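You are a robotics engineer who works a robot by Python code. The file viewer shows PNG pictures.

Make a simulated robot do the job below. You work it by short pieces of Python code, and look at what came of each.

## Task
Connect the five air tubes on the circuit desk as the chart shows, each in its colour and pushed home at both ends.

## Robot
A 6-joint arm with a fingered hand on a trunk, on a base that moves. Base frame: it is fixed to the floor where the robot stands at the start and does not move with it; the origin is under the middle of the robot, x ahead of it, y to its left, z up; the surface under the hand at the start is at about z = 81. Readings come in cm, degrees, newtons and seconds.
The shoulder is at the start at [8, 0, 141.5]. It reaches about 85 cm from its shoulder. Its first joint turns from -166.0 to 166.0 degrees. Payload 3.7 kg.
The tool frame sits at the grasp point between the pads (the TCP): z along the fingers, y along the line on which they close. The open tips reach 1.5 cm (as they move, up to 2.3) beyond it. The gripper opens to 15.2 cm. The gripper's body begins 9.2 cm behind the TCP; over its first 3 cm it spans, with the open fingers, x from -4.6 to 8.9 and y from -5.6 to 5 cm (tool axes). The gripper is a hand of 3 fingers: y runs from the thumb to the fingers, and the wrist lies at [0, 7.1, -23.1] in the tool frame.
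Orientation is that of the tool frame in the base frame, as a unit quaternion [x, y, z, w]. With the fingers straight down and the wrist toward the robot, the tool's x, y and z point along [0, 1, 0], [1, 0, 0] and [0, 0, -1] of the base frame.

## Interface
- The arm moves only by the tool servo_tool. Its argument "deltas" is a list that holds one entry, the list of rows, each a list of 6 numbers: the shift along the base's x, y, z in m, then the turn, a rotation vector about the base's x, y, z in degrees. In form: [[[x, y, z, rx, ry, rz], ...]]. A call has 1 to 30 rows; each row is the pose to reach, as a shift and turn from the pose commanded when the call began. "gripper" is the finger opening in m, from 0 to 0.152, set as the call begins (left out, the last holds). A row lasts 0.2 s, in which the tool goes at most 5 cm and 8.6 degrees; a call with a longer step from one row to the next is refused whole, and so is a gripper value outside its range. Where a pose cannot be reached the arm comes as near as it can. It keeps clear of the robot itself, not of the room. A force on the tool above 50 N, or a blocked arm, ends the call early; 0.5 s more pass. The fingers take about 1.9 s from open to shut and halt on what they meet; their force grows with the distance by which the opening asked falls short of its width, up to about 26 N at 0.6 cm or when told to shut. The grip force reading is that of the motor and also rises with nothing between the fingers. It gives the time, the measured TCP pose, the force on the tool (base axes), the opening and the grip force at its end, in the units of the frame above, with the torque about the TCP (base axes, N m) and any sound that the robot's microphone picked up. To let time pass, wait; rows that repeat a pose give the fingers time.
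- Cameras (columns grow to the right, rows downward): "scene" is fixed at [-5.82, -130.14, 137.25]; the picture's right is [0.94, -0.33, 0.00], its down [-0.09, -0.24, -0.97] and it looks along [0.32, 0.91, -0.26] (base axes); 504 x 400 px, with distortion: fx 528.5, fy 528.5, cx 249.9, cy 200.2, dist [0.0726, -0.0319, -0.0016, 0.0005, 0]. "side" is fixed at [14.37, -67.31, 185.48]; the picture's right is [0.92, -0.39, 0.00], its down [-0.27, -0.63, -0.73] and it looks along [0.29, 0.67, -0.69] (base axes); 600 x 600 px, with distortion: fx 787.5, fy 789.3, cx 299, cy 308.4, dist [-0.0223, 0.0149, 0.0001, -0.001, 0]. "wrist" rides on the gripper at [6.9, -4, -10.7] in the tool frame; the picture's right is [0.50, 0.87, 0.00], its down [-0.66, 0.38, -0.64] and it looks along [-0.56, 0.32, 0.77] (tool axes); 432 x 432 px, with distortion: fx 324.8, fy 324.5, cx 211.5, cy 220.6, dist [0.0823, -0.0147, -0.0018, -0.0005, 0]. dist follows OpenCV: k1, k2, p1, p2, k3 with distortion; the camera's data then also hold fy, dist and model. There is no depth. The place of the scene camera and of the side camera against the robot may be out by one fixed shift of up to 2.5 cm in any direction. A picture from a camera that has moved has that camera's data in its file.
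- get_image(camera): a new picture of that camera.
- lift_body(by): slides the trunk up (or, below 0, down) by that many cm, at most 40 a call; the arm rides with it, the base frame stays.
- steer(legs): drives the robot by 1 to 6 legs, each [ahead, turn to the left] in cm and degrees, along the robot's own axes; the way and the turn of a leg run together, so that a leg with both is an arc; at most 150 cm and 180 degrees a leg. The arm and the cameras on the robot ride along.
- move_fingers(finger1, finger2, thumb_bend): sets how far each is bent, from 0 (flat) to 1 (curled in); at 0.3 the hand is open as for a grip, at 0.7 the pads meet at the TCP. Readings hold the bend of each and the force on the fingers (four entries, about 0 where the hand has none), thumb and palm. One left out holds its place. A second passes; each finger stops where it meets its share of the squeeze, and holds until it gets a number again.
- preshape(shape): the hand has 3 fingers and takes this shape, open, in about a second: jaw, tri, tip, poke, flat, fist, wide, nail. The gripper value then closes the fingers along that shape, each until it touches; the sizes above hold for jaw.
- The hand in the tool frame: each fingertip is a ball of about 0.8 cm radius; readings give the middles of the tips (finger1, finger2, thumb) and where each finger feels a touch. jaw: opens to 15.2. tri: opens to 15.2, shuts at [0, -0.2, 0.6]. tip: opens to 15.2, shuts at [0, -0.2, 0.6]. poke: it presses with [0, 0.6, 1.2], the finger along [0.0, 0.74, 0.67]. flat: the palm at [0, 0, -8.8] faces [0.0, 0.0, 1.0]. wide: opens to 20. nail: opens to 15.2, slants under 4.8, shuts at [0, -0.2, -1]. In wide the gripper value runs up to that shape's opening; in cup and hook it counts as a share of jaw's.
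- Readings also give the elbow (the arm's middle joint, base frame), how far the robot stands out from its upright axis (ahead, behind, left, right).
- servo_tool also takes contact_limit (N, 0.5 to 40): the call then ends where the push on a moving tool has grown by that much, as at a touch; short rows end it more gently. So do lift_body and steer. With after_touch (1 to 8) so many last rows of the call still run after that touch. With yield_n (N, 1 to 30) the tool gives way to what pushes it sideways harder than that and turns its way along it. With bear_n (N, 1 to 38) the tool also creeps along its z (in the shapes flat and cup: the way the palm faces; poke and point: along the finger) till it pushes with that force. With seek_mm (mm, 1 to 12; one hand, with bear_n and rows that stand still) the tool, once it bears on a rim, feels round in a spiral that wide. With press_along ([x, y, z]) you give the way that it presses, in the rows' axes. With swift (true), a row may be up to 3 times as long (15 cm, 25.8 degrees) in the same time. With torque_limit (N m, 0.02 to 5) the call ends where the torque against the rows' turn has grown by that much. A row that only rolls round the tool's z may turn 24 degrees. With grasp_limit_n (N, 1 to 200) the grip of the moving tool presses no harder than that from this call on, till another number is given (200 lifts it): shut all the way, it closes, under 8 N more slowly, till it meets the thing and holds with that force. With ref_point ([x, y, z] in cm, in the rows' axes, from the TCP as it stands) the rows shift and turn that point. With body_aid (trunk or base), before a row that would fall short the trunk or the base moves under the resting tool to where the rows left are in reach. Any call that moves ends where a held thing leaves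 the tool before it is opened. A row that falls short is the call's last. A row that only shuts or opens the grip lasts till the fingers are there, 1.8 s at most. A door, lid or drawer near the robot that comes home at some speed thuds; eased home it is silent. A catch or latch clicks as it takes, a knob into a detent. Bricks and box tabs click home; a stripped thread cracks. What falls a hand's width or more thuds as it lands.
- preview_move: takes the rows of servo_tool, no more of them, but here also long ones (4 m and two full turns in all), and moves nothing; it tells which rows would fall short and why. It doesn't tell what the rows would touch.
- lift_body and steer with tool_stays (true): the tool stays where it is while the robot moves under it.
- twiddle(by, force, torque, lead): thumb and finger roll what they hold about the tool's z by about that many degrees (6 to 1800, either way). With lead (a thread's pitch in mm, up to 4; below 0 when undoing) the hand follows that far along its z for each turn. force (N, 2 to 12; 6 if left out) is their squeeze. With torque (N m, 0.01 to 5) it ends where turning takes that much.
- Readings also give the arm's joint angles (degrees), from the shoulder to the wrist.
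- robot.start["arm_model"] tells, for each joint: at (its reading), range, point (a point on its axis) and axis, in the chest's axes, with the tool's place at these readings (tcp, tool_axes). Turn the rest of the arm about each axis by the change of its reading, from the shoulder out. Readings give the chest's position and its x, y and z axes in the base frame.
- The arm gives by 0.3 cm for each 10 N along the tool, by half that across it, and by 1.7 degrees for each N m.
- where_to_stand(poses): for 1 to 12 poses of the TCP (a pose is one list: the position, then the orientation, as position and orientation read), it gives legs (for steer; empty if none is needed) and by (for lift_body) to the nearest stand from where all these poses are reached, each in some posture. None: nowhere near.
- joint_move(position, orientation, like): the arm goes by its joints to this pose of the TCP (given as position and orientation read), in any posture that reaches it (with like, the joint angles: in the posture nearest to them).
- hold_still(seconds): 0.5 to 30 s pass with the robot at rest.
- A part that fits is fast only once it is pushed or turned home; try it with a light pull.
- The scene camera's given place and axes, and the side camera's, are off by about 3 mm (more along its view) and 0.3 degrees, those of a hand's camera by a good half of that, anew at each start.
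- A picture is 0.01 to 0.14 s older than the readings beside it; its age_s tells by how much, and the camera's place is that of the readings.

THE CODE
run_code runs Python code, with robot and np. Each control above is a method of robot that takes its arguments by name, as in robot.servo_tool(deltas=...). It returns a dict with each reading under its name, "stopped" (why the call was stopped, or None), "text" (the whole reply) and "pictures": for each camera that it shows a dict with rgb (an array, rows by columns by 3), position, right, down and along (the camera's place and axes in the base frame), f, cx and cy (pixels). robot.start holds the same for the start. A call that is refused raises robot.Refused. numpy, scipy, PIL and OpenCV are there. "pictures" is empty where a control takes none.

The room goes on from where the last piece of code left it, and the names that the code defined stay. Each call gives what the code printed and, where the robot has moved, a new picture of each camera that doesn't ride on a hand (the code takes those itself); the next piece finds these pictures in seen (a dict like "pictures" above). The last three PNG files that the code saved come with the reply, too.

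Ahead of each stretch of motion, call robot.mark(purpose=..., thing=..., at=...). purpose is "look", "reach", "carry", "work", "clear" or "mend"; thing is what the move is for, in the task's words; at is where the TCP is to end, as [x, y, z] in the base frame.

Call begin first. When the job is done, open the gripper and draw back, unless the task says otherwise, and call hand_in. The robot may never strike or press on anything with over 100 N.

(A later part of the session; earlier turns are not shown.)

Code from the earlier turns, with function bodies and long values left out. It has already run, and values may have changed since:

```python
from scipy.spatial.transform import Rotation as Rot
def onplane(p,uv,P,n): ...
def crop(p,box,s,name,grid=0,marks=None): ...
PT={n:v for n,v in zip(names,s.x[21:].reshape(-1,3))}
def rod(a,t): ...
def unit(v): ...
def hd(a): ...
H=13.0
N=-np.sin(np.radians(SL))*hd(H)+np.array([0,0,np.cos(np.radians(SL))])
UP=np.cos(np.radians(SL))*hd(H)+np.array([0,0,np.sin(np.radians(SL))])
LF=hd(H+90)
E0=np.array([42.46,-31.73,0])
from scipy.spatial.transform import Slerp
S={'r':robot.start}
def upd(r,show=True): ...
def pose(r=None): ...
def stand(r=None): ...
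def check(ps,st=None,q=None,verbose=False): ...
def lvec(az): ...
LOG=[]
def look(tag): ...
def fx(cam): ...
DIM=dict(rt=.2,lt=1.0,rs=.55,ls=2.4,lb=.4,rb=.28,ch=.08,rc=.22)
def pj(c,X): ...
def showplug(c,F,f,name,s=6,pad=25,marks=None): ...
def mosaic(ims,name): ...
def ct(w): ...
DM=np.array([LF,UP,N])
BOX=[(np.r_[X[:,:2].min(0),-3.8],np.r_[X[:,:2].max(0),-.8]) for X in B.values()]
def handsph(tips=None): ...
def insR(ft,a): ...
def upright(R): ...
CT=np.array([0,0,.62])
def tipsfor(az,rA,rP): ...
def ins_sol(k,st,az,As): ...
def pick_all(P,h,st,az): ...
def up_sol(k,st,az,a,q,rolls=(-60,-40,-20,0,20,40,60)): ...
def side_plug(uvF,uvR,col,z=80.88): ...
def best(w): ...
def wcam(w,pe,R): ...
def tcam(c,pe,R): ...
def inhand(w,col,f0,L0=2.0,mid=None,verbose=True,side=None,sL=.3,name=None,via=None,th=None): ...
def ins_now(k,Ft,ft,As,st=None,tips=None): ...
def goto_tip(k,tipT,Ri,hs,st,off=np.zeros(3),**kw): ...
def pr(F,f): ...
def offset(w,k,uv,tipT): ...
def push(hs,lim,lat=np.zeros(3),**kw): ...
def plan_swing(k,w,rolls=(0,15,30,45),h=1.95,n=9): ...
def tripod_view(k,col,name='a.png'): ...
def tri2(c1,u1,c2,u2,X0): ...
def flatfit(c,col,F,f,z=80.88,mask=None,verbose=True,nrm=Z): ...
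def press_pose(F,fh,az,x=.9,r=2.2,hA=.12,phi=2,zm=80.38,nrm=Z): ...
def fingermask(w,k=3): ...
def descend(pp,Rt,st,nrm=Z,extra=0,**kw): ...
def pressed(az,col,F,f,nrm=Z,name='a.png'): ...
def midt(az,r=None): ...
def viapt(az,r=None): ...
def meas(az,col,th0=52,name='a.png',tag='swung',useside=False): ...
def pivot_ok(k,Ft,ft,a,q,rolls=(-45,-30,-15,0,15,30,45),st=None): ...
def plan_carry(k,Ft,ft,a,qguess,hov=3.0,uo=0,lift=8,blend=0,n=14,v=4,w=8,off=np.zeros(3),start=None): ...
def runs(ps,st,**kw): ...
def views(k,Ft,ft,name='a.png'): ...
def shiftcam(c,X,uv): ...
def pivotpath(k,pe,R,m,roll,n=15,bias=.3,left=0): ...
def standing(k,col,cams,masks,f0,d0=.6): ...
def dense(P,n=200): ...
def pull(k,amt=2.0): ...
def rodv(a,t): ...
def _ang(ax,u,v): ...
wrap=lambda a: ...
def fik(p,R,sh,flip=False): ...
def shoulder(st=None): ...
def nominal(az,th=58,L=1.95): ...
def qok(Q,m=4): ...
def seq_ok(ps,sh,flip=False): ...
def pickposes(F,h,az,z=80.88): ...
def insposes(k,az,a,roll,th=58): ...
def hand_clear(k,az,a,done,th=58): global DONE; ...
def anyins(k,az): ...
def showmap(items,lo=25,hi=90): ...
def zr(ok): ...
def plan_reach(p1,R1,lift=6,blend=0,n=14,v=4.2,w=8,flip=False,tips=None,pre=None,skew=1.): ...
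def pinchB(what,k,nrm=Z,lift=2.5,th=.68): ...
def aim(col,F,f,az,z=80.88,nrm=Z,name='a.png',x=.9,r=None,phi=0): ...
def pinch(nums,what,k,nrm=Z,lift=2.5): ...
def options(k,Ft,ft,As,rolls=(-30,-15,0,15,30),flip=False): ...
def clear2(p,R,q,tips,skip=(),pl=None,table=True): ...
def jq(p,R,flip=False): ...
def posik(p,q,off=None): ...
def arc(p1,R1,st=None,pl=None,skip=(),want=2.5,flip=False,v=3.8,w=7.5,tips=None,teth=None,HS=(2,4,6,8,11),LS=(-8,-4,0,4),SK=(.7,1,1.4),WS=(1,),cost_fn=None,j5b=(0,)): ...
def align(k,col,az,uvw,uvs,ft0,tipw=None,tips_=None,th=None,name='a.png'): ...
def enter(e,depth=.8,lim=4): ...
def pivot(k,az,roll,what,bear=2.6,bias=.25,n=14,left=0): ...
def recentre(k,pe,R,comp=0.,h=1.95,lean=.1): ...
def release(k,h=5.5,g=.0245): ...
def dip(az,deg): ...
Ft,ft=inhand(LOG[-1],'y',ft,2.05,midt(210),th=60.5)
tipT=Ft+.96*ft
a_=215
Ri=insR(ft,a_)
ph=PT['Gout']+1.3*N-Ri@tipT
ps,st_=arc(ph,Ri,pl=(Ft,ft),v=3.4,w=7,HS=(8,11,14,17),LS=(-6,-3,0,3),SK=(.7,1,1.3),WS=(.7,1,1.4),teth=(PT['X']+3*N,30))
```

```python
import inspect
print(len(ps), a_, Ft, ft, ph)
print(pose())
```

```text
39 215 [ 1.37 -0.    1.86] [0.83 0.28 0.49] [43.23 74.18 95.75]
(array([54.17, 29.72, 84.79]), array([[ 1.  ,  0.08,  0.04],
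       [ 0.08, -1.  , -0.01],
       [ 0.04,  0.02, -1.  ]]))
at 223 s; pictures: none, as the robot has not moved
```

```python
robot.mark(purpose='carry',thing='yellow tube, second plug, to GREEN BUTTON OUT',at=ph.tolist())
r=runs(ps,st_)
w,c,sd_,sc_=views('Gout',Ft,ft)
```

```text
{'stopped': None, 'time': 232.1, 'position': [43.2, 74.27, 95.53], 'wrist_force': [-0.4, 0.2, -0.2], 'moment': [0.0, 0.04, 0.01], 'finger_gap': 0.75, 'grasp_force': 17.5, 'bend': [0.67, 0.71, 0.69], 'finger forces': [6.2, 15.1, 0.1, 0.0, 13.6, 0.0], 'fingertips': [[1.11, 0.54, 0.84], [-0.71, 0.36, 0.49], [0.03, -1.29, 0.79]], 'joint angles': [-1.4, 24.2, 0.0, 60.7, -102.4, -62.5, -21.1]}
  > touch: [[1.12, 0.49, 1.67], [-0.71, -0.12, 0.96], [-0.15, -0.87, 0.92]]
  > joints allow a turn about the tool's z of: [260.0, -70.0]
tip-port (a,b,h) [ 0.11 -0.12  1.12] dir [ 0. -0. -1.]
[[242.1, 138.5], [227.5, 155.5], [256.5, 115.6]]
[[167.0, 165.8], [165.2, 162.7], [169.8, 169.3]]
[[199.5, 172.0], [198.8, 169.9], [200.8, 174.3]]
at 233 s; pictures: scene, side, a.png
```

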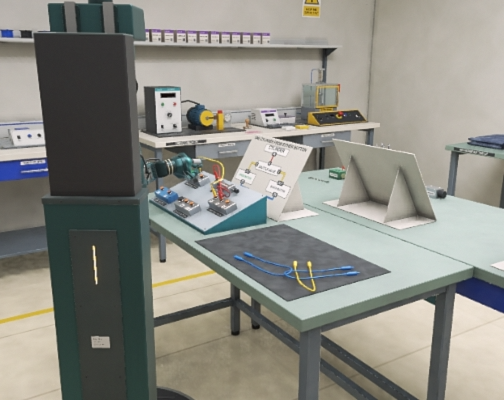

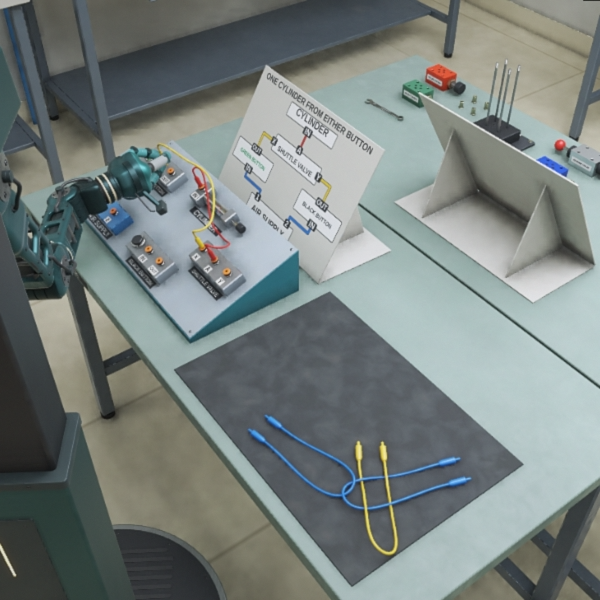

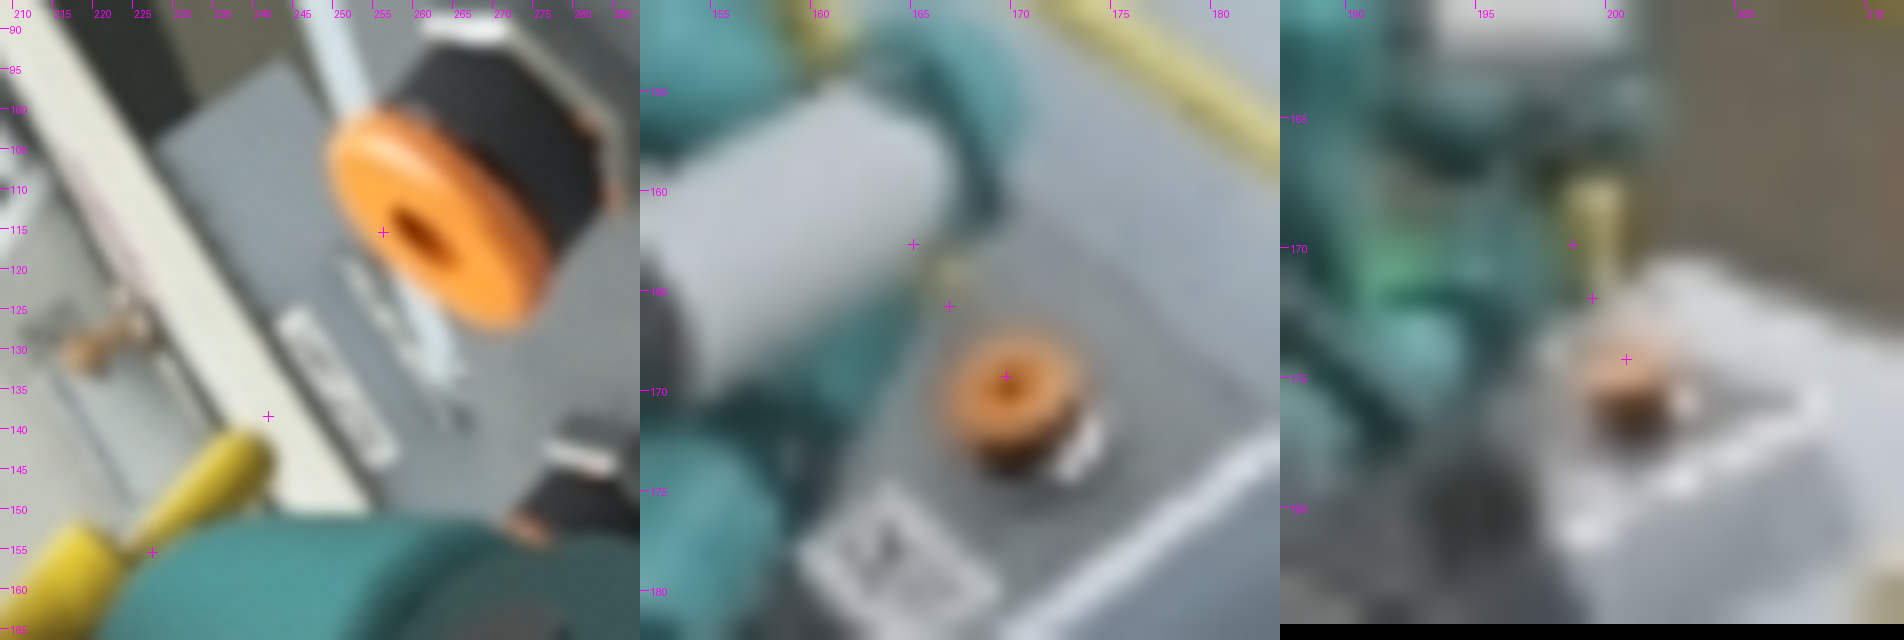

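```python
Ft,ft,e,x,R=align('Gout','yellow' if False else [k for k in ['y','yellow'] if True][1],210,(261.4,116.2),(169.9,169.8),ft,(239.9,142.8),(167.3,164.7))
```

```text
Traceback (most recent call last):
  File "code176", line 1, in <module>
    Ft,ft,e,x,R=align('Gout','yellow' if False else [k for k in ['y','yellow'] if True][1],210,(261.4,116.2),(169.9,169.8),ft,(239.9,142.8),(167.3,164.7))
                ~~~~~^^^^^^^^^^^^^^^^^^^^^^^^^^^^^^^^^^^^^^^^^^^^^^^^^^^^^^^^^^^^^^^^^^^^^^^^^^^^^^^^^^^^^^^^^^^^^^^^^^^^^^^^^^^^^^^^^^^^^^^^^^^^^^^^^^^^^
  File "code154", line 4, in align
    w=LOG[-1];m=midt(az);Ft,ft=inhand(w,col,ft0,1.95,m,th=th);tipT=Ft+.96*ft
                               ~~~~~~^^^^^^^^^^^^^^^^^^^^^^^^
  File "code90", line 11, in inhand
    F,f=fitplug(V,mid+L0*unit(f0),f0,col,pr,wmask=M,verbose=False,band=4,dims=('r',) if 'r' in DIM else ())
        ~~~~~~~^^^^^^^^^^^^^^^^^^^^^^^^^^^^^^^^^^^^^^^^^^^^^^^^^^^^^^^^^^^^^^^^^^^^^^^^^^^^^^^^^^^^^^^^^^^^
  File "code18", line 34, in fitplug
    ch=chroma(c['rgb'],col)[gy.ravel(),gx.ravel()][keep];px=px[keep];sd=sd[keep]
       ~~~~~~~~~~~~~~~~~~~~^^^^^^^^^^^^^^^^^^^^^^^
TypeError: 'NoneType' object is not subscriptable
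at 233 s; pictures: none, as the robot has not moved
```

```python
Ft,ft,e,x,R=align('Gout','y',210,(261.4,116.2),(169.9,169.8),ft,(239.9,142.8),(167.3,164.7))
```

```text
F [1.16 0.06 1.94] tip [1.86 0.31 2.36] theta 60.4 az 20.2 L 1.96 off [ 0.01  0.04 -0.03]
tip-port [0.27 0.1  1.35] (readings only [ 0.33 -0.07  1.24] )
model tip: wrist [[240.64 142.55]] side [[167.09 164.64]]
two-view tip-port [0.21 0.09 1.39] [-0.05 -0.14 -0.37 -0.06]
at 233 s; pictures: a.png
```

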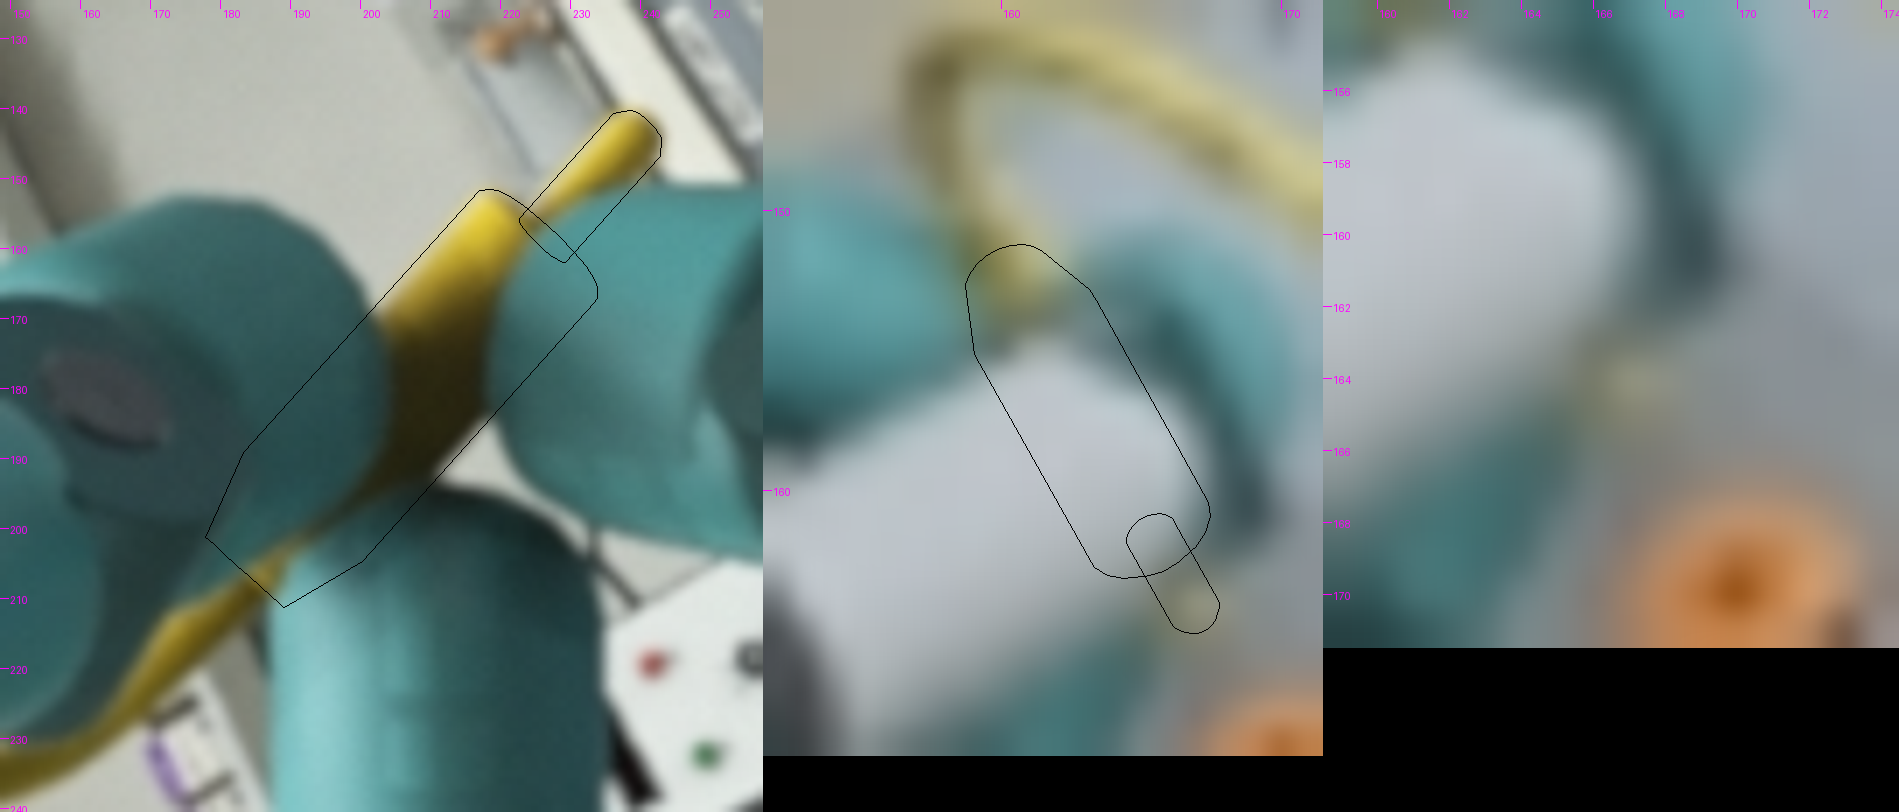

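```python
e=np.array([.24,.09,1.37])
robot.mark(purpose='carry',thing='yellow tube, second plug, nose into GREEN BUTTON OUT',at=(pose()[0]-(e+[0,0,.5])@DM).tolist())
r=enter(e,.8,4)
w,c,sd_,sc_=views('Gout',Ft,ft)
```

```text
{'stopped': "stopped in row 8: the force on the tool changed by as much as was asked; the commanded pose now lies on the row's line, as far along as the tool got", 'time': 235.0, 'position': [43.78, 74.09, 94.19], 'wrist_force': [-0.9, 0.0, -0.5], 'moment': [0.05, 0.02, 0.02], 'finger_gap': 0.95, 'grasp_force': 6.3, 'bend': [0.66, 0.71, 0.67], 'finger forces': [0.0, 7.9, 0.0, 0.1, 5.7, 0.1], 'fingertips': [[1.45, 0.75, 0.59], [-0.71, 0.36, 0.49], [-0.01, -1.18, 0.51]], 'joint angles': [-0.5, 25.6, 0.0, 54.8, -104.9, -62.7, -15.8]}
  > touch: [-, [-0.63, -0.09, 1.32], [-0.36, -0.77, 0.97]]
  > joints allow a turn about the tool's z of: [260.0, -60.0]
  > stopped in row 8: the force on the tool changed by as much as was asked; the commanded pose now lies on the row's line, as far along as the tool got
force [ 0.2  -1.   -0.17]
tip-port (a,b,h) [ 0.11  0.02 -0.28] dir [ 0.03 -0.01 -1.  ]
[[240.6, 142.5], [226.0, 158.9], [236.1, 146.3]]
[[170.1, 169.9], [168.4, 166.9], [169.8, 169.3]]
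[[200.9, 174.9], [200.2, 172.8], [200.8, 174.3]]
at 235 s; pictures: scene, side, a.png
```

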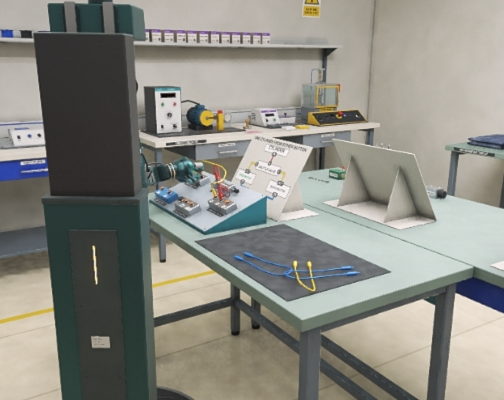

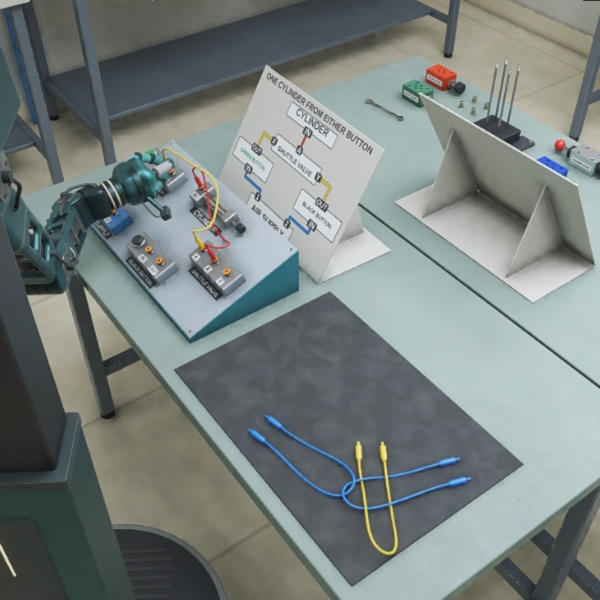

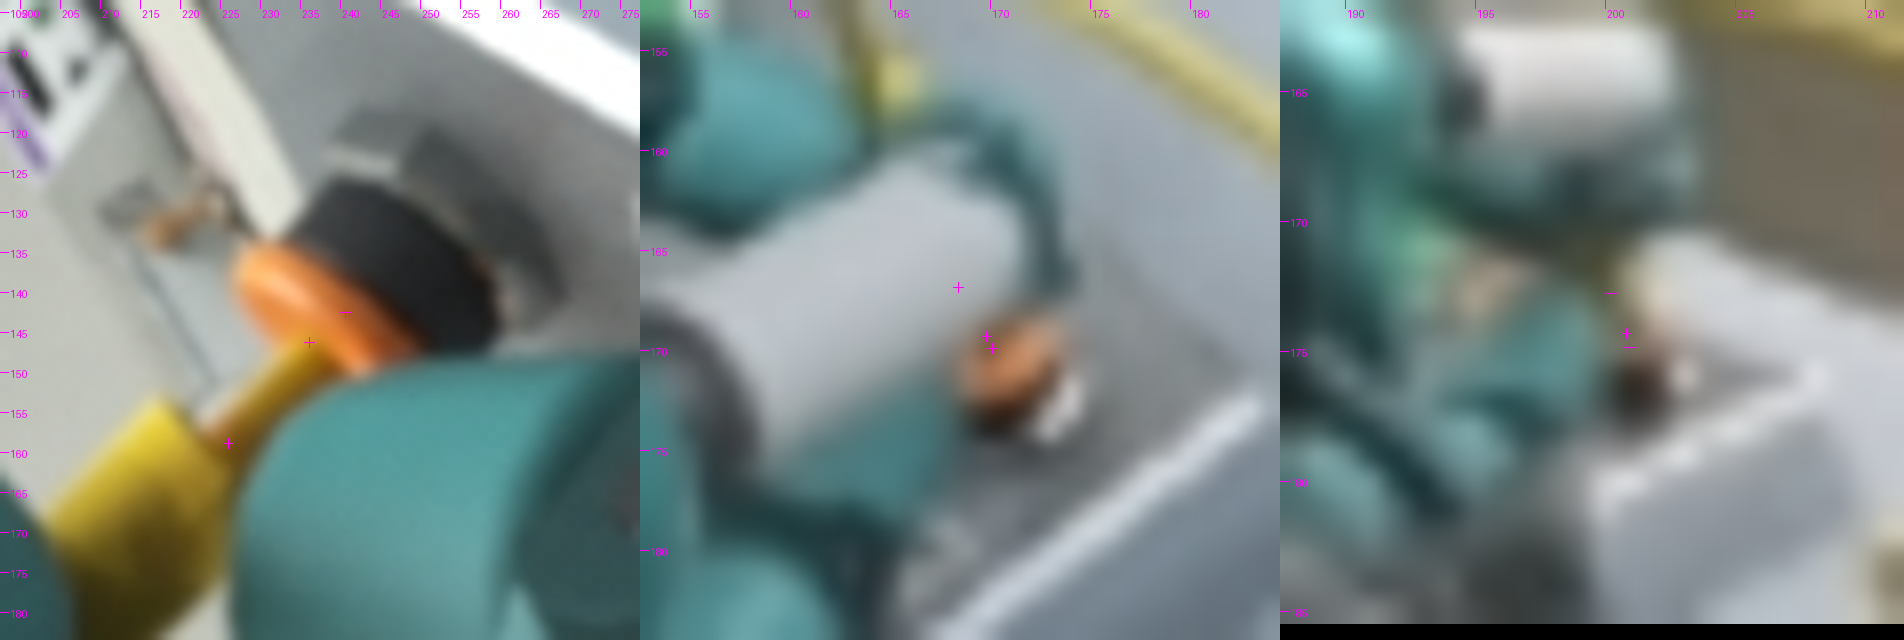

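```python
w=LOG[-1];pe,R=best(w);c=wcam(w,pe,R)
m=midt(210);print(m,(pe+R@m-PT['Gout'])@DM.T)
F2_,f2_=inhand(w,'y',ft,1.95,m)
print('tip-port',(pe+R@(F2_+.96*f2_)-PT['Gout'])@DM.T,(R@f2_)@DM.T)
mosaic([showplug(ct(w),F2_,f2_,None,6,35),crop(w,(60,60,380,380),2.4,None,20)],'a.png')
print(S['r']['text'])
```

```text
[-0.49 -0.43  1.15] [0.22 0.12 2.58]
F [1.04 0.09 1.98] tip [1.75 0.39 2.34] theta 65.4 az 23.4 L 1.81 off [-0.02  0.14 -0.08]
tip-port [ 0.21 -0.05 -0.19] [ 0.02 -0.11 -0.99]
time: 235.0
position: [43.78, 74.09, 94.19]
orientation: [-0.47, 0.623, 0.076, 0.621]
wrist_force: [-0.9, 0.0, -0.5]
moment: [0.05, 0.02, 0.02]
finger_gap: 0.95
grasp_force: 6.3
shape: fingers
bend: [0.66, 0.71, 0.67]
finger forces: [0.0, 7.9, 0.0, 0.1, 5.7, 0.1]
fingertips: [[1.45, 0.75, 0.59], [-0.71, 0.36, 0.49], [-0.01, -1.18, 0.51]]
touch: [-, [-0.63, -0.09, 1.32], [-0.36, -0.77, 0.97]]
joint angles: [-0.5, 25.6, 0.0, 54.8, -104.9, -62.7, -15.8]
elbow: [14.34, 38.78, 103.31]
joints allow a turn about the tool's z of: [260.0, -60.0]
trunk travel left (down, up): [-68.8, 15.2]
robot x, y, heading: [4.98, 14.13, 69.6]
stands out: [71.3, 26.8, 30.4, 30.4]
chest position: [5.19, 14.25, 132.73]
chest axes: [[0.3493, 0.937, 0.0], [-0.937, 0.3493, -0.0002], [-0.0002, 0.0, 1.0]]
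stopped in row 8: the force on the tool changed by as much as was asked; the commanded pose now lies on the row's line, as far along as the tool got
at 235 s; pictures: a.png
```

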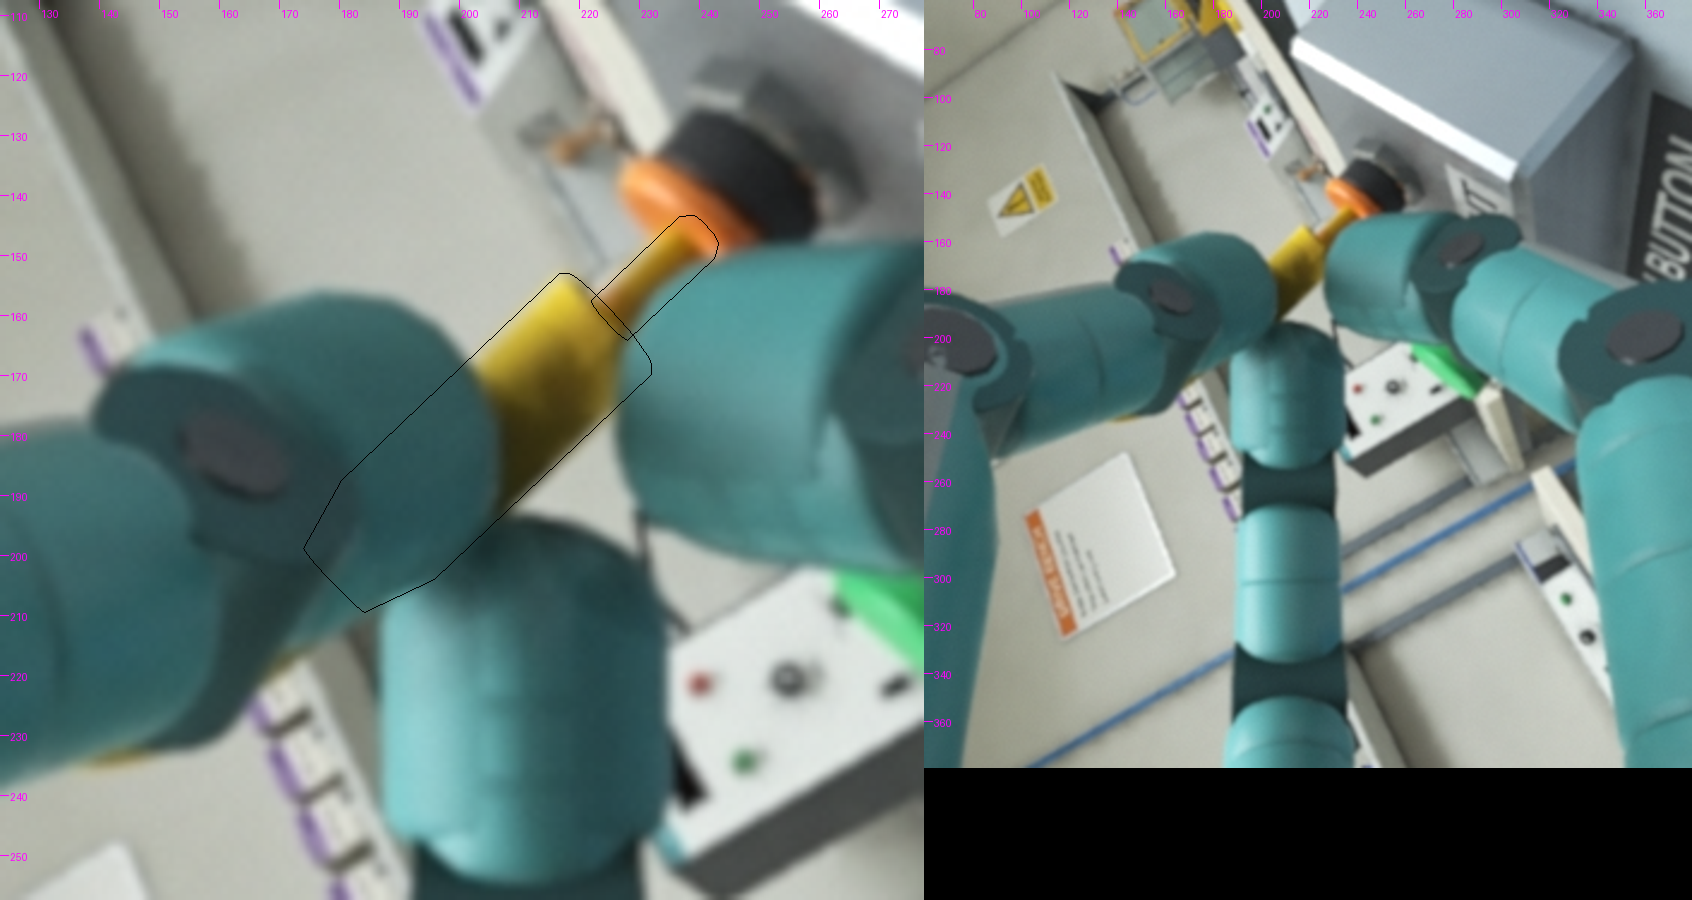

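```python
for ro in (10,15,20,25,30):
    ps=pivotpath('Gout',pe,R,m,ro,n=14,bias=.25);wv,Q=check(ps)
    print(ro,sorted(clear2(p,Rr,q,S['r']['fingertips'],['Gout']) for (p,Rr),q in zip(ps,Q[1:]))[:2])
# tube direction at the end, in tool axes
for ro in (15,30):
    ps=pivotpath('Gout',pe,R,m,ro,n=14,bias=.25);Rr=ps[-1][1];d=Rr.T@(PT['X']-PT['Gout']);print(ro,np.degrees(np.arctan2(d[1],d[0])))
```

```text
rows 14 worst 0.01 maxstep 11.0 min [  -0.   25.   34. -105.  -78.  -91.] max [  2.  57.  70. -57. -60. -16.] end [  2.  57.  34. -57. -78. -90.]
10 [(np.float64(0.7576232163994294), 'box1'), (np.float64(0.9332828808857587), 'box1')]
rows 14 worst 0.01 maxstep 11.0 min [  -0.   25.   40. -105.  -76.  -96.] max [  2.  55.  71. -56. -59. -16.] end [  2.  55.  40. -56. -76. -96.]
15 [(np.float64(0.7576232163994461), 'box1'), (np.float64(0.9331160043797428), 'box1')]
rows 14 worst 0.0 maxstep 11.0 min [  -0.   25.   44. -105.  -74. -102.] max [  3.  53.  73. -55. -58. -16.] end [   2.   53.   44.  -55.  -74. -102.]
20 [(np.float64(0.757623216399435), 'box1'), (np.float64(0.9329972491871126), 'box1')]
rows 14 worst 0.0 maxstep 12.0 min [  -0.   24.   48. -105.  -71. -108.] max [  3.  51.  74. -54. -56. -16.] end [   3.   51.   48.  -54.  -71. -108.]
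25 [(np.float64(0.7576232163994312), 'box1'), (np.float64(0.9329292413680326), 'box1')]
rows 14 worst 0.0 maxstep 12.0 min [  -0.   24.   51. -105.  -69. -114.] max [  4.  49.  76. -52. -54. -16.] end [   3.   49.   51.  -52.  -69. -114.]
30 [(np.float64(0.7576232163994354), 'box1'), (np.float64(0.9329131262442814), 'box1')]
15 -4.747063122251221
30 10.252936877748771
at 235 s; pictures: none, as the robot has not moved
```

```python
w,c,pe,R=pivot('Gout',210,15,'yellow plug in GREEN BUTTON OUT: bring the hand upright over it')
```

```text
pinch-port [0.22 0.12 2.58]
rows 14 worst 0.01 maxstep 11.0 min [  -0.   25.   40. -105.  -76.  -96.] max [  2.  55.  71. -56. -59. -16.] end [  2.  55.  40. -56. -76. -96.]
[(np.float64(0.7576232163994461), 'box1'), (np.float64(0.9331160043797428), 'box1'), (np.float64(1.0755170356825083), 'box1')]
{'stopped': 'stopped in row 4: the held thing left the tool; the commanded pose is now the measured one', 'time': 236.2, 'position': [43.94, 73.93, 94.03], 'wrist_force': [0.7, -0.6, 0.1], 'moment': [-0.02, 0.0, -0.01], 'finger_gap': 0.68, 'grasp_force': 0.0, 'bend': [0.67, 0.74, 0.69], 'finger forces': [0.0, 0.1, 0.1, 0.0, 0.0, 0.0], 'fingertips': [[1.13, 0.66, 0.73], [-0.04, 0.13, 0.19], [0.0, -1.13, 0.68]], 'joint angles': [-0.1, 24.8, 0.0, 61.0, -97.4, -59.9, -27.5]}
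  > joints allow a turn about the tool's z of: [250.0, -70.0]
  > stopped in row 4: the held thing left the tool; the commanded pose is now the measured one
force [-0.74  0.55 -0.09]
centre-port [-0.22 -0.6   2.12] z [ 0.49  0.66 -0.57]
port axis in tool [1.37 0.26 2.33]
no pinch
at 236 s; pictures: scene, side, a.png
```

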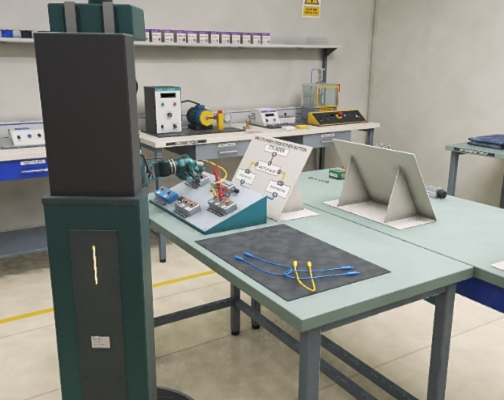

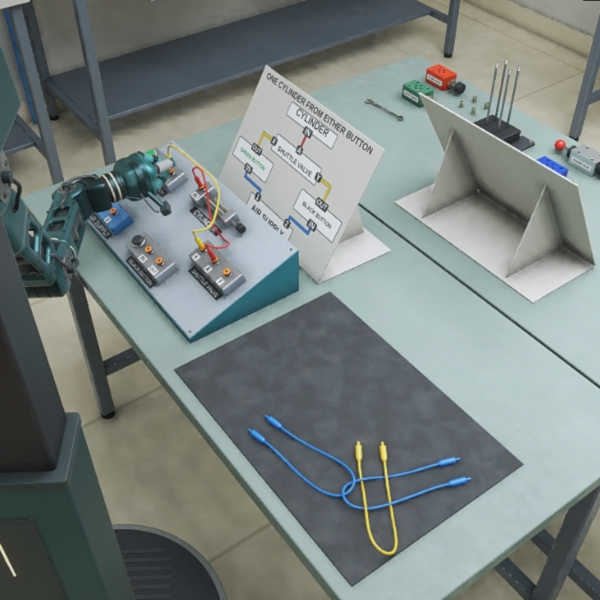

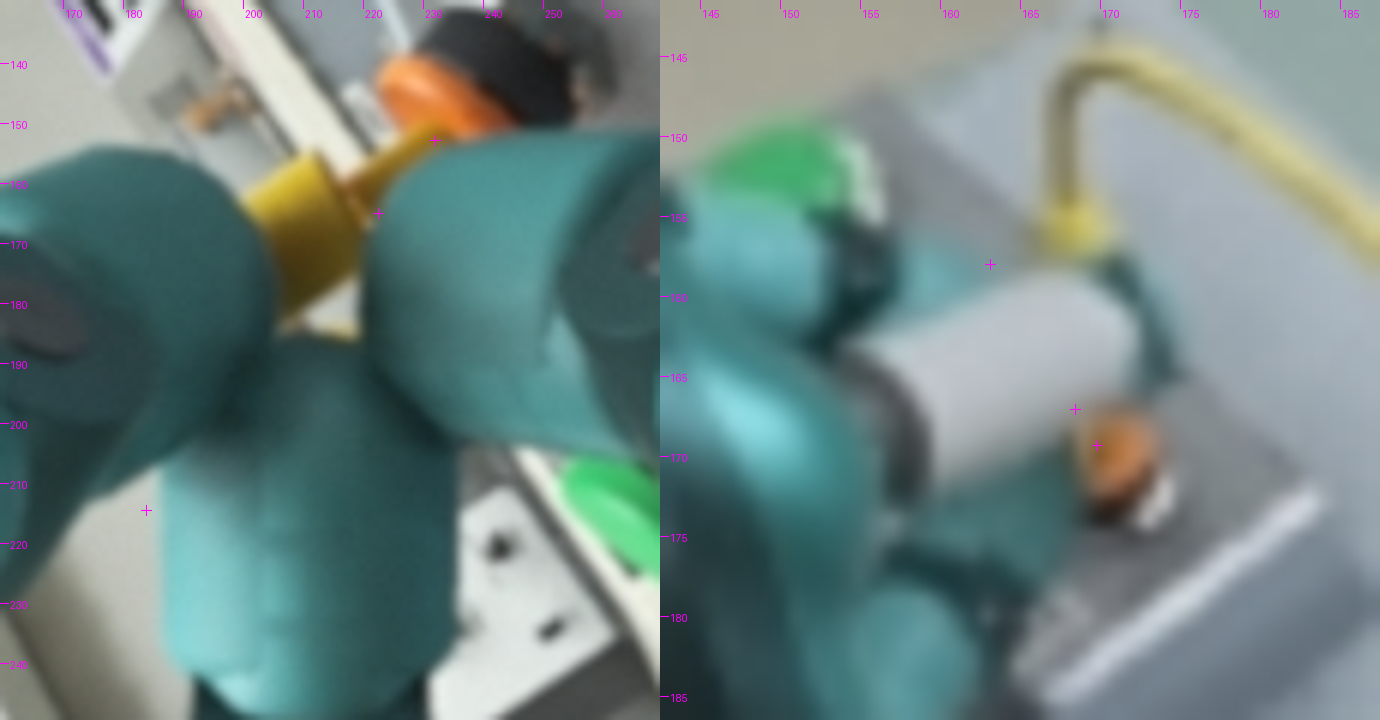

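```python
w=LOG[-1];pe,R=best(w);c=wcam(w,pe,R);sd_=fx('side');sc_=fx('scene')
s2=shiftcam(sd_,PT['Gout'],(169.9,169.8))
f0=unit(-N-.35*UP)
F3,f3=standing('Gout','y',[c,s2],[fingermask(w,4),fingermask(sd_,1)],f0,.75)
print('tool F',R.T@(F3-pe),'f',R.T@f3)
for t in np.array(w['tips']): print((pe+R@t-PT['Gout'])@DM.T)
mosaic([showplug(c,F3,f3,None,6,35),showplug(s2,F3,f3,None,20,12),showplug(sc_,F3,f3,None,24,10)],'a.png')
mosaic([crop(sd_,(130,130,250,260),7,None,10),crop(sc_,(180,145,235,200),16,None,10)],'b.png')
```

```text
gap 0.82 tilt 32.5 lean [0.28 0.46]
tool F [ 0.62 -0.05  2.32] f [0.93 0.35 0.04]
[-0.38 -1.27  1.  ]
[-0.32 -0.96  2.36]
[-0.93  0.24  2.37]
at 236 s; pictures: b.png
```

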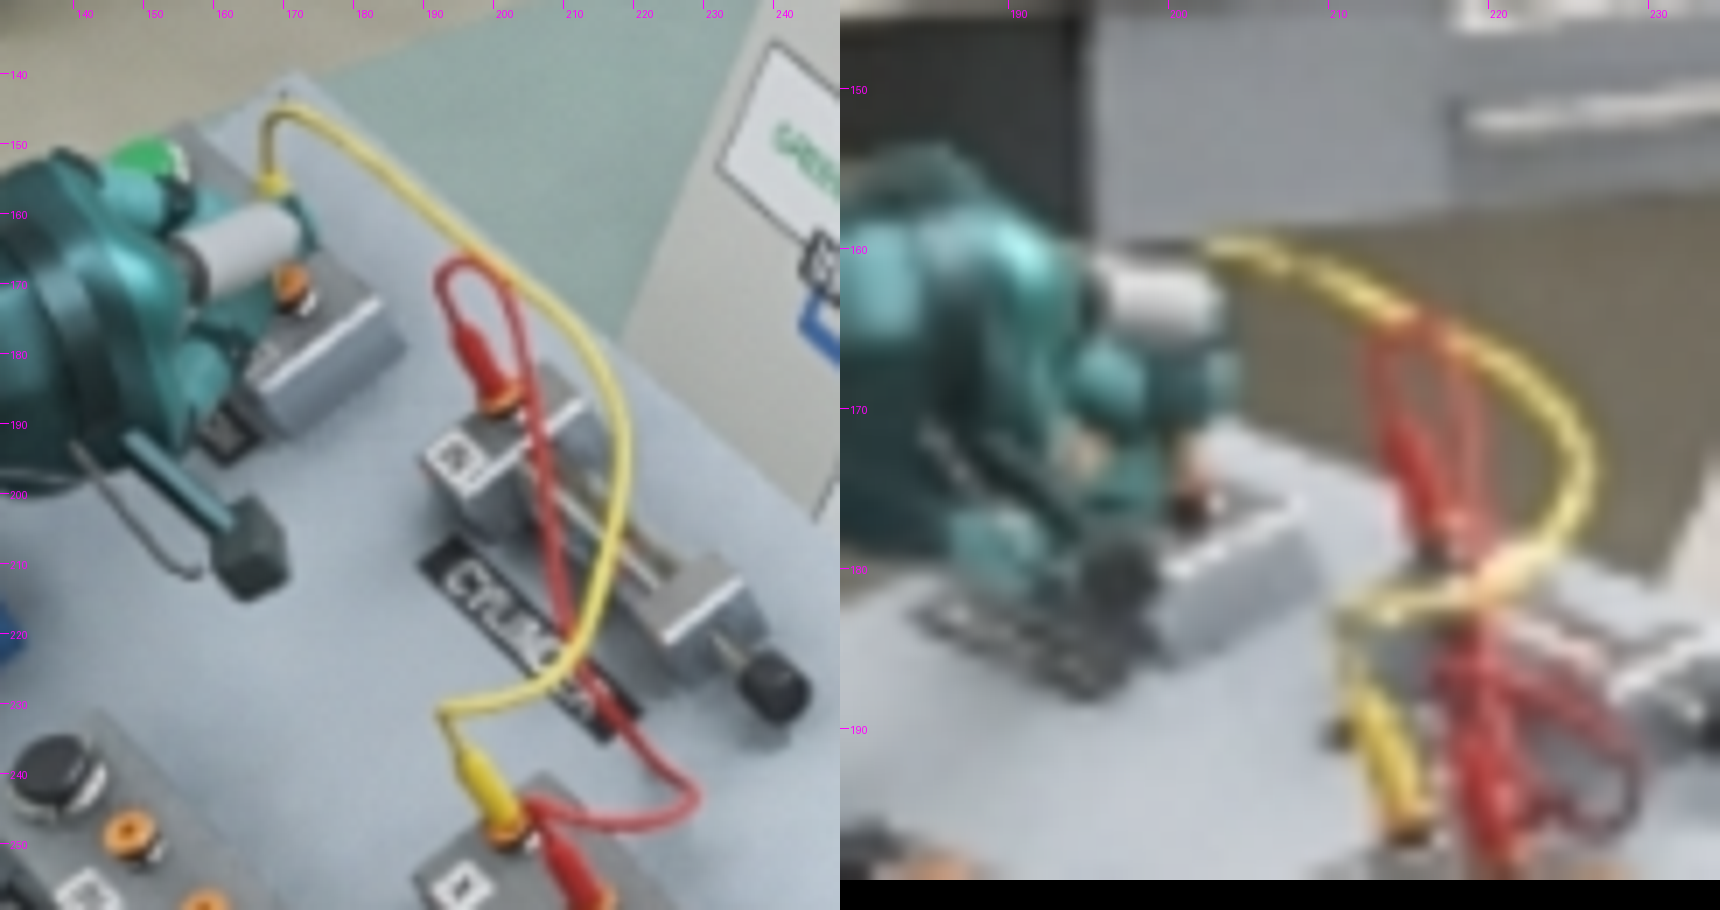

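```python
mosaic([showplug(c,F3,f3,None,5,30),showplug(s2,F3,f3,None,14,12),showplug(sc_,F3,f3,None,18,8)],'a.png')
print(f3,F3,N,UP,LF); print(DIM); print(BOX)
```

```text
[-0.07 -0.31 -0.95] [45.67 75.19 92.84] [-0.33 -0.08  0.94] [0.92 0.21 0.34] [-0.22  0.97  0.  ]
{'rt': 0.2, 'lt': 0.96, 'rs': 0.505, 'ls': 2.25, 'lb': 0.55, 'rb': 0.33, 'ch': 0.05, 'rc': 0.22}
[(array([ 30.42, -10.63,  -3.8 ]), array([43.14, -5.6 , -0.8 ])), (array([30.42,  4.4 , -3.8 ]), array([43.23,  9.12, -0.8 ])), (array([ 11.  , -10.67,  -3.8 ]), array([24.25, -5.55, -0.8 ])), (array([-2.48, -2.89, -3.8 ]), array([10.31,  1.96, -0.8 ])), (array([11.25,  6.15, -3.8 ]), array([23.7 , 10.93, -0.8 ])), (array([ -3.9, -13.4, -30. ]), array([46.  , 13.6 , -3.72]))]
at 236 s; pictures: a.png
```

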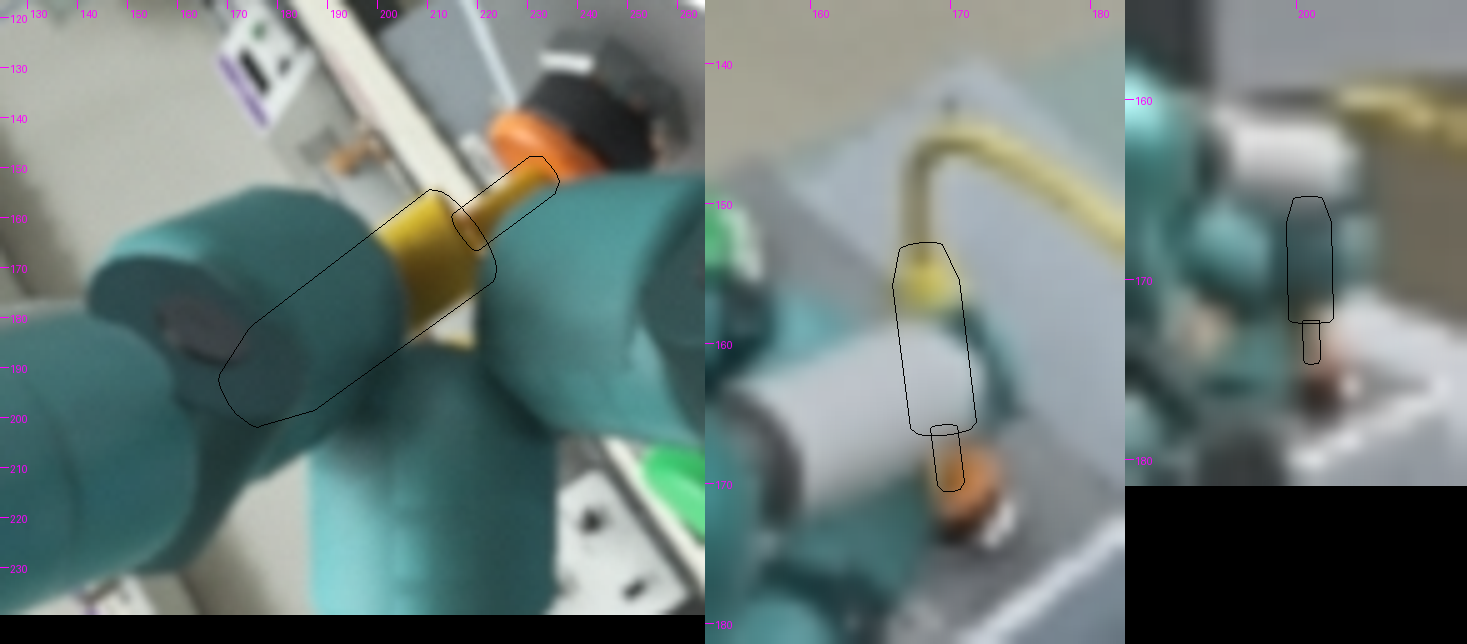

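```python
sp=np.array([(168,152.7),(167.8,149),(169.5,145.3),(173,146),(179,150.5),(185,155.7),(196,166),(208.5,174.5),(215,183),(218.3,193),(217.5,205),(214,219),(210,226),(202,229.5),(193,231),(196,237)])
cp=np.array([(201,165.5),(201.3,162),(202.5,160),(206,160.2),(210,162),(215,164.8),(220,167),(224,170),(226.3,174),(224,179),(219,182),(211,182.3),(211.7,187)])
tt=np.linspace(0,len(cp)-1,600);cpd=np.c_[np.interp(tt,np.arange(len(cp)),cp[:,0]),np.interp(tt,np.arange(len(cp)),cp[:,1])]
TU=[]
for uv in sp:
    cand=np.array([onplane(s2,uv,PT['Gout']+h*N,N) for h in np.arange(-3,14,.1)]) if len(inspect.signature(onplane).parameters)==4 else None
    u=pj(sc_,cand);d=np.linalg.norm(u[:,None]-cpd[None],axis=2).min(1);i=d.argmin();TU.append(cand[i])
    print(uv,((cand[i]-PT['Gout'])@DM.T).round(1),d[i].round(2),(np.arange(-3,14,.1)[d<.5]).round(1)[[0,-1]] if (d<.5).any() else None)
print('tail',(F3-2.8*f3-PT['Gout'])@DM.T)
```

```text
[168.  152.7] [1.2 1.8 3. ] 0.28 [2.7 5.6]
[167.8 149. ] [3.2 2.6 2.2] 0.29 [1.9 4.9]
[169.5 145.3] [0.8 2.8 4.6] 0.03 [3.9 5.3]
[173. 146.] [-0.8  3.   5.2] 0.05 [4.9 5.5]
[179.  150.5] [-3.5  3.   5.5] 0.03 [5.2 5.8]
[185.  155.7] [-5.7  3.1  5.3] 0.01 [5.  5.6]
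[196. 166.] [-9.6  3.1  4.7] 0.02 [4.4 5. ]
[208.5 174.5] [-12.9   3.8   3.7] 0.07 [3.3 4. ]
[215. 183.] [-15.6   3.5   3.3] 0.01 [-3.   3.8]
[218.3 193. ] [-16.4   2.9   1.4] 0.04 [0.6 4. ]
[217.5 205. ] [-20.3   0.6   2.6] 0.03 [1.8 7.1]
[214. 219.] [-30.7  -3.7  10.4] 0.04 [ 3.4 10.7]
[210. 226.] [-25.3  -3.9   4.3] 0.01 [ 4.  12.9]
[202.  229.5] [-25.2  -5.6   4.8] 0.07 [4.6 5.1]
[193. 231.] [-24.6  -7.1   5.4] 0.08 [4.  5.7]
[196. 237.] [-27.3  -7.7   6.3] 0.05 [3.4 6.6]
tail [1.02 1.68 3.04]
at 236 s; pictures: none, as the robot has not moved
```

```python
G0=PT['Gout']
TUd=np.array([(1.02,1.68,3.04),(1.15,2.3,4.0),(.7,2.8,4.7),(-.8,3,5.2),(-3.5,3,5.5),(-5.7,3.1,5.3),(-9.6,3.1,4.7),(-12.9,3.8,3.7),(-15.6,3.5,3.3),(-18,2.3,3.1),(-20.5,.5,3),(-23,-2.5,3.3),(-25,-5.5,4.6),(-24.3,-7.1,5.3)])
tt=np.linspace(0,len(TUd)-1,120);TUB=G0+np.array([np.interp(tt,np.arange(len(TUd)),TUd[:,j]) for j in range(3)]).T@DM
PLG=np.array([F3-s*f3 for s in np.linspace(0,2.6,10)])
def tipsfor(rho): return [list(CT*[1,1,0]+rho*lvec(a)+[0,0,.63]) for a in (30,150,270)]
def tubeclear(p,R,tips,TUB=None,PL=None):
    Cn,Rr=handsph(tips);X=p+Cn@R.T
    a=(np.linalg.norm(X[:,None]-TUB[None],axis=2)-Rr[:,None]-.22).min()
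    b=(np.linalg.norm(X[:,None]-PL[None],axis=2)-Rr[:,None]-.5).min() if PL is not None else 9
    return a,b
def Rzx(z,u):
    "tool z along z, tool x as near as can be to u"
    x=unit(u-(u@z)*z);return np.array([x,np.cross(z,x),z]).T
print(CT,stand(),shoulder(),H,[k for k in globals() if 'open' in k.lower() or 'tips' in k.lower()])
st=stand();hdg=hd(st[2])
for lean in (1,.7):
  z=unit(-N+lean*(f3+N))
  for gaz in (330,90,210):
    for dl in (-20,-10,0,10,20):
        R0=Rzx(z,-LF)@Rot.from_rotvec([0,0,-np.radians(gaz+dl)]).as_matrix()
        p=F3-1.25*f3-R0@CT;Ru=upright(R0);pu=G0+1.2*N-Ru@CT
        o=[]
        for ah in (0,4,8):
            for zz in (124,132.7):
                sh=shoulder()+hdg*ah;sh[2]+=zz-st[3]
                ok,Qs=seq_ok([(p-5*z,R0),(p,R0),((p+pu)/2,Slerp([0,1],Rot.from_matrix([R0,Ru]))(.5).as_matrix()),(pu,Ru)],sh[None])
                if ok[0]: o.append((ah,int(zz),Qs[1][0,2:].round().astype(int).tolist()))
        print(lean,gaz,dl,np.round(tubeclear(p,R0,tipsfor(2.3),TUB,PLG),1),o[:3])
```

```text
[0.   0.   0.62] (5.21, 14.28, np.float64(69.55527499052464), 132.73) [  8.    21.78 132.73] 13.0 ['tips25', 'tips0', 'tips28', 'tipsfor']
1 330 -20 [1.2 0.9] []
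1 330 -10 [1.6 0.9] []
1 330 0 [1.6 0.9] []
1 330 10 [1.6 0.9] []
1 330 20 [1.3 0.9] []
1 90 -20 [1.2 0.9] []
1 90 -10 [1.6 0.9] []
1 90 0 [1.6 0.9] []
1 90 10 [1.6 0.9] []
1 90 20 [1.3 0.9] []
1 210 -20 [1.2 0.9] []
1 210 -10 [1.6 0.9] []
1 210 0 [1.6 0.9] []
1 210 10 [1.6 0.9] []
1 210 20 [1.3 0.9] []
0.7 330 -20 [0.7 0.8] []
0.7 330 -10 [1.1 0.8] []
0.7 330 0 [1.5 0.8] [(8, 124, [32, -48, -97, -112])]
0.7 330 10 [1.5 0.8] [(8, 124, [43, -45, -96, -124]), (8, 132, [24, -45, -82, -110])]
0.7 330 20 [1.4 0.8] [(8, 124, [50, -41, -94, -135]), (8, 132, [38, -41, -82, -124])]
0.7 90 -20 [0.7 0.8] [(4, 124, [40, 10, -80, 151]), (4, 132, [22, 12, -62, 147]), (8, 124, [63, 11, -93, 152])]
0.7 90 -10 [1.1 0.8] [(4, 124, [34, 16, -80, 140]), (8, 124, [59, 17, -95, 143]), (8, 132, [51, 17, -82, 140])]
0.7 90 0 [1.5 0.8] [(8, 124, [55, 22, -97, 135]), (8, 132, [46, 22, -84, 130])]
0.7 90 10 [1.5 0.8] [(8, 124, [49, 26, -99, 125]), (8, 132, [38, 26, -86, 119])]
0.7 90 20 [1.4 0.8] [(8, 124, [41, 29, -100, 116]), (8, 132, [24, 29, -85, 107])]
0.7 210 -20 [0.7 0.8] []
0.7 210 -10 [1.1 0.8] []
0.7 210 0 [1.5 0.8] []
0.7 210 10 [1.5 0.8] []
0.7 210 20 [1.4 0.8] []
at 236 s; pictures: none, as the robot has not moved
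```

```python
def after(ah,tu,st=None):
    st=st or stand();a=np.radians(tu);ch=ah*(np.sinc(a/2/np.pi));b=np.array([st[0],st[1],0])+ch*hd(st[2]+tu/2)
    off=shoulder()-np.array([stand()[0],stand()[1],0]);off=rod([0,0,1],np.radians(st[2]+tu-stand()[2]))@off
    return b,b+off
sdf=lambda p:((p-shoulder())@hd(103)+60,-(p-E0)@hd(13))
for ah,tu in ((8,0),(10,0),(10,10),(12,15),(12,25),(15,30)):
    b,sh=after(ah,tu)
    for zz in (132.7,127):
        sh[2]=zz;o=[]
        for lean in (.7,.85,1):
            z=unit(-N+lean*(f3+N));R0=Rzx(z,-LF)@Rot.from_rotvec([0,0,-np.radians(330+12)]).as_matrix();p=F3-1.25*f3-R0@CT
            Q=[fik(p-h*z,R0,sh)[0] for h in (0,5)];o.append(Q[0][2:].round().tolist()+[Q[1][2].round()])
        print(ah,tu,zz,'base',np.round(sdf(b),1),'sh',np.round(sdf(sh),1),o)
crop(fx('side'),(0,250,330,600),3,'a.png',20)
```

```text
8 0 132.7 base [60.  21.5] sh [66.7 17.1] [[28.0, -45.0, -83.0, -114.0, np.float64(32.0)], [nan, nan, nan, nan, np.float64(nan)], [nan, nan, nan, nan, np.float64(nan)]]
8 0 127 base [60.  21.5] sh [66.7 17.1] [[41.0, -44.0, -92.0, -123.0, np.float64(40.0)], [nan, nan, nan, nan, np.float64(nan)], [nan, nan, nan, nan, np.float64(nan)]]
10 0 132.7 base [61.7 20.4] sh [68.3 16. ] [[46.0, -44.0, -90.0, -121.0, np.float64(49.0)], [30.0, -42.0, -87.0, -119.0, np.float64(30.0)], [nan, nan, nan, nan, np.float64(nan)]]
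10 0 127 base [61.7 20.4] sh [68.3 16. ] [[54.0, -44.0, -97.0, -128.0, np.float64(53.0)], [42.0, -42.0, -96.0, -127.0, np.float64(38.0)], [21.0, -40.0, -90.0, -123.0, np.float64(nan)]]
10 10 132.7 base [62.1 21.2] sh [69.4 18. ] [[42.0, -44.0, -87.0, -121.0, np.float64(45.0)], [21.0, -42.0, -81.0, -117.0, np.float64(20.0)], [nan, nan, nan, nan, np.float64(nan)]]
10 10 127 base [62.1 21.2] sh [69.4 18. ] [[51.0, -44.0, -94.0, -128.0, np.float64(51.0)], [38.0, -42.0, -92.0, -127.0, np.float64(33.0)], [nan, nan, nan, nan, np.float64(nan)]]
12 15 132.7 base [64.1 20.7] sh [71.7 18.2] [[52.0, -43.0, -89.0, -126.0, np.float64(55.0)], [40.0, -42.0, -88.0, -125.0, np.float64(40.0)], [nan, nan, nan, nan, np.float64(nan)]]
12 15 127 base [64.1 20.7] sh [71.7 18.2] [[59.0, -43.0, -96.0, -132.0, np.float64(59.0)], [49.0, -42.0, -96.0, -132.0, np.float64(46.0)], [35.0, -40.0, -93.0, -130.0, np.float64(22.0)]]
12 25 132.7 base [64.4 21.7] sh [72.4 20.5] [[45.0, -43.0, -85.0, -125.0, np.float64(48.0)], [26.0, -42.0, -81.0, -122.0, np.float64(27.0)], [nan, nan, nan, nan, np.float64(nan)]]
12 25 127 base [64.4 21.7] sh [72.4 20.5] [[53.0, -43.0, -92.0, -132.0, np.float64(53.0)], [40.0, -41.0, -91.0, -130.0, np.float64(36.0)], [nan, nan, nan, nan, np.float64(nan)]]
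15 30 132.7 base [67.4 21.3] sh [75.4 20.8] [[55.0, -42.0, -87.0, -130.0, np.float64(58.0)], [44.0, -41.0, -87.0, -130.0, np.float64(45.0)], [26.0, -40.0, -82.0, -127.0, np.float64(nan)]]
15 30 127 base [67.4 21.3] sh [75.4 20.8] [[62.0, -42.0, -95.0, -137.0, np.float64(62.0)], [52.0, -41.0, -94.0, -137.0, np.float64(50.0)], [40.0, -40.0, -93.0, -135.0, np.float64(32.0)]]
at 236 s; pictures: a.png
```

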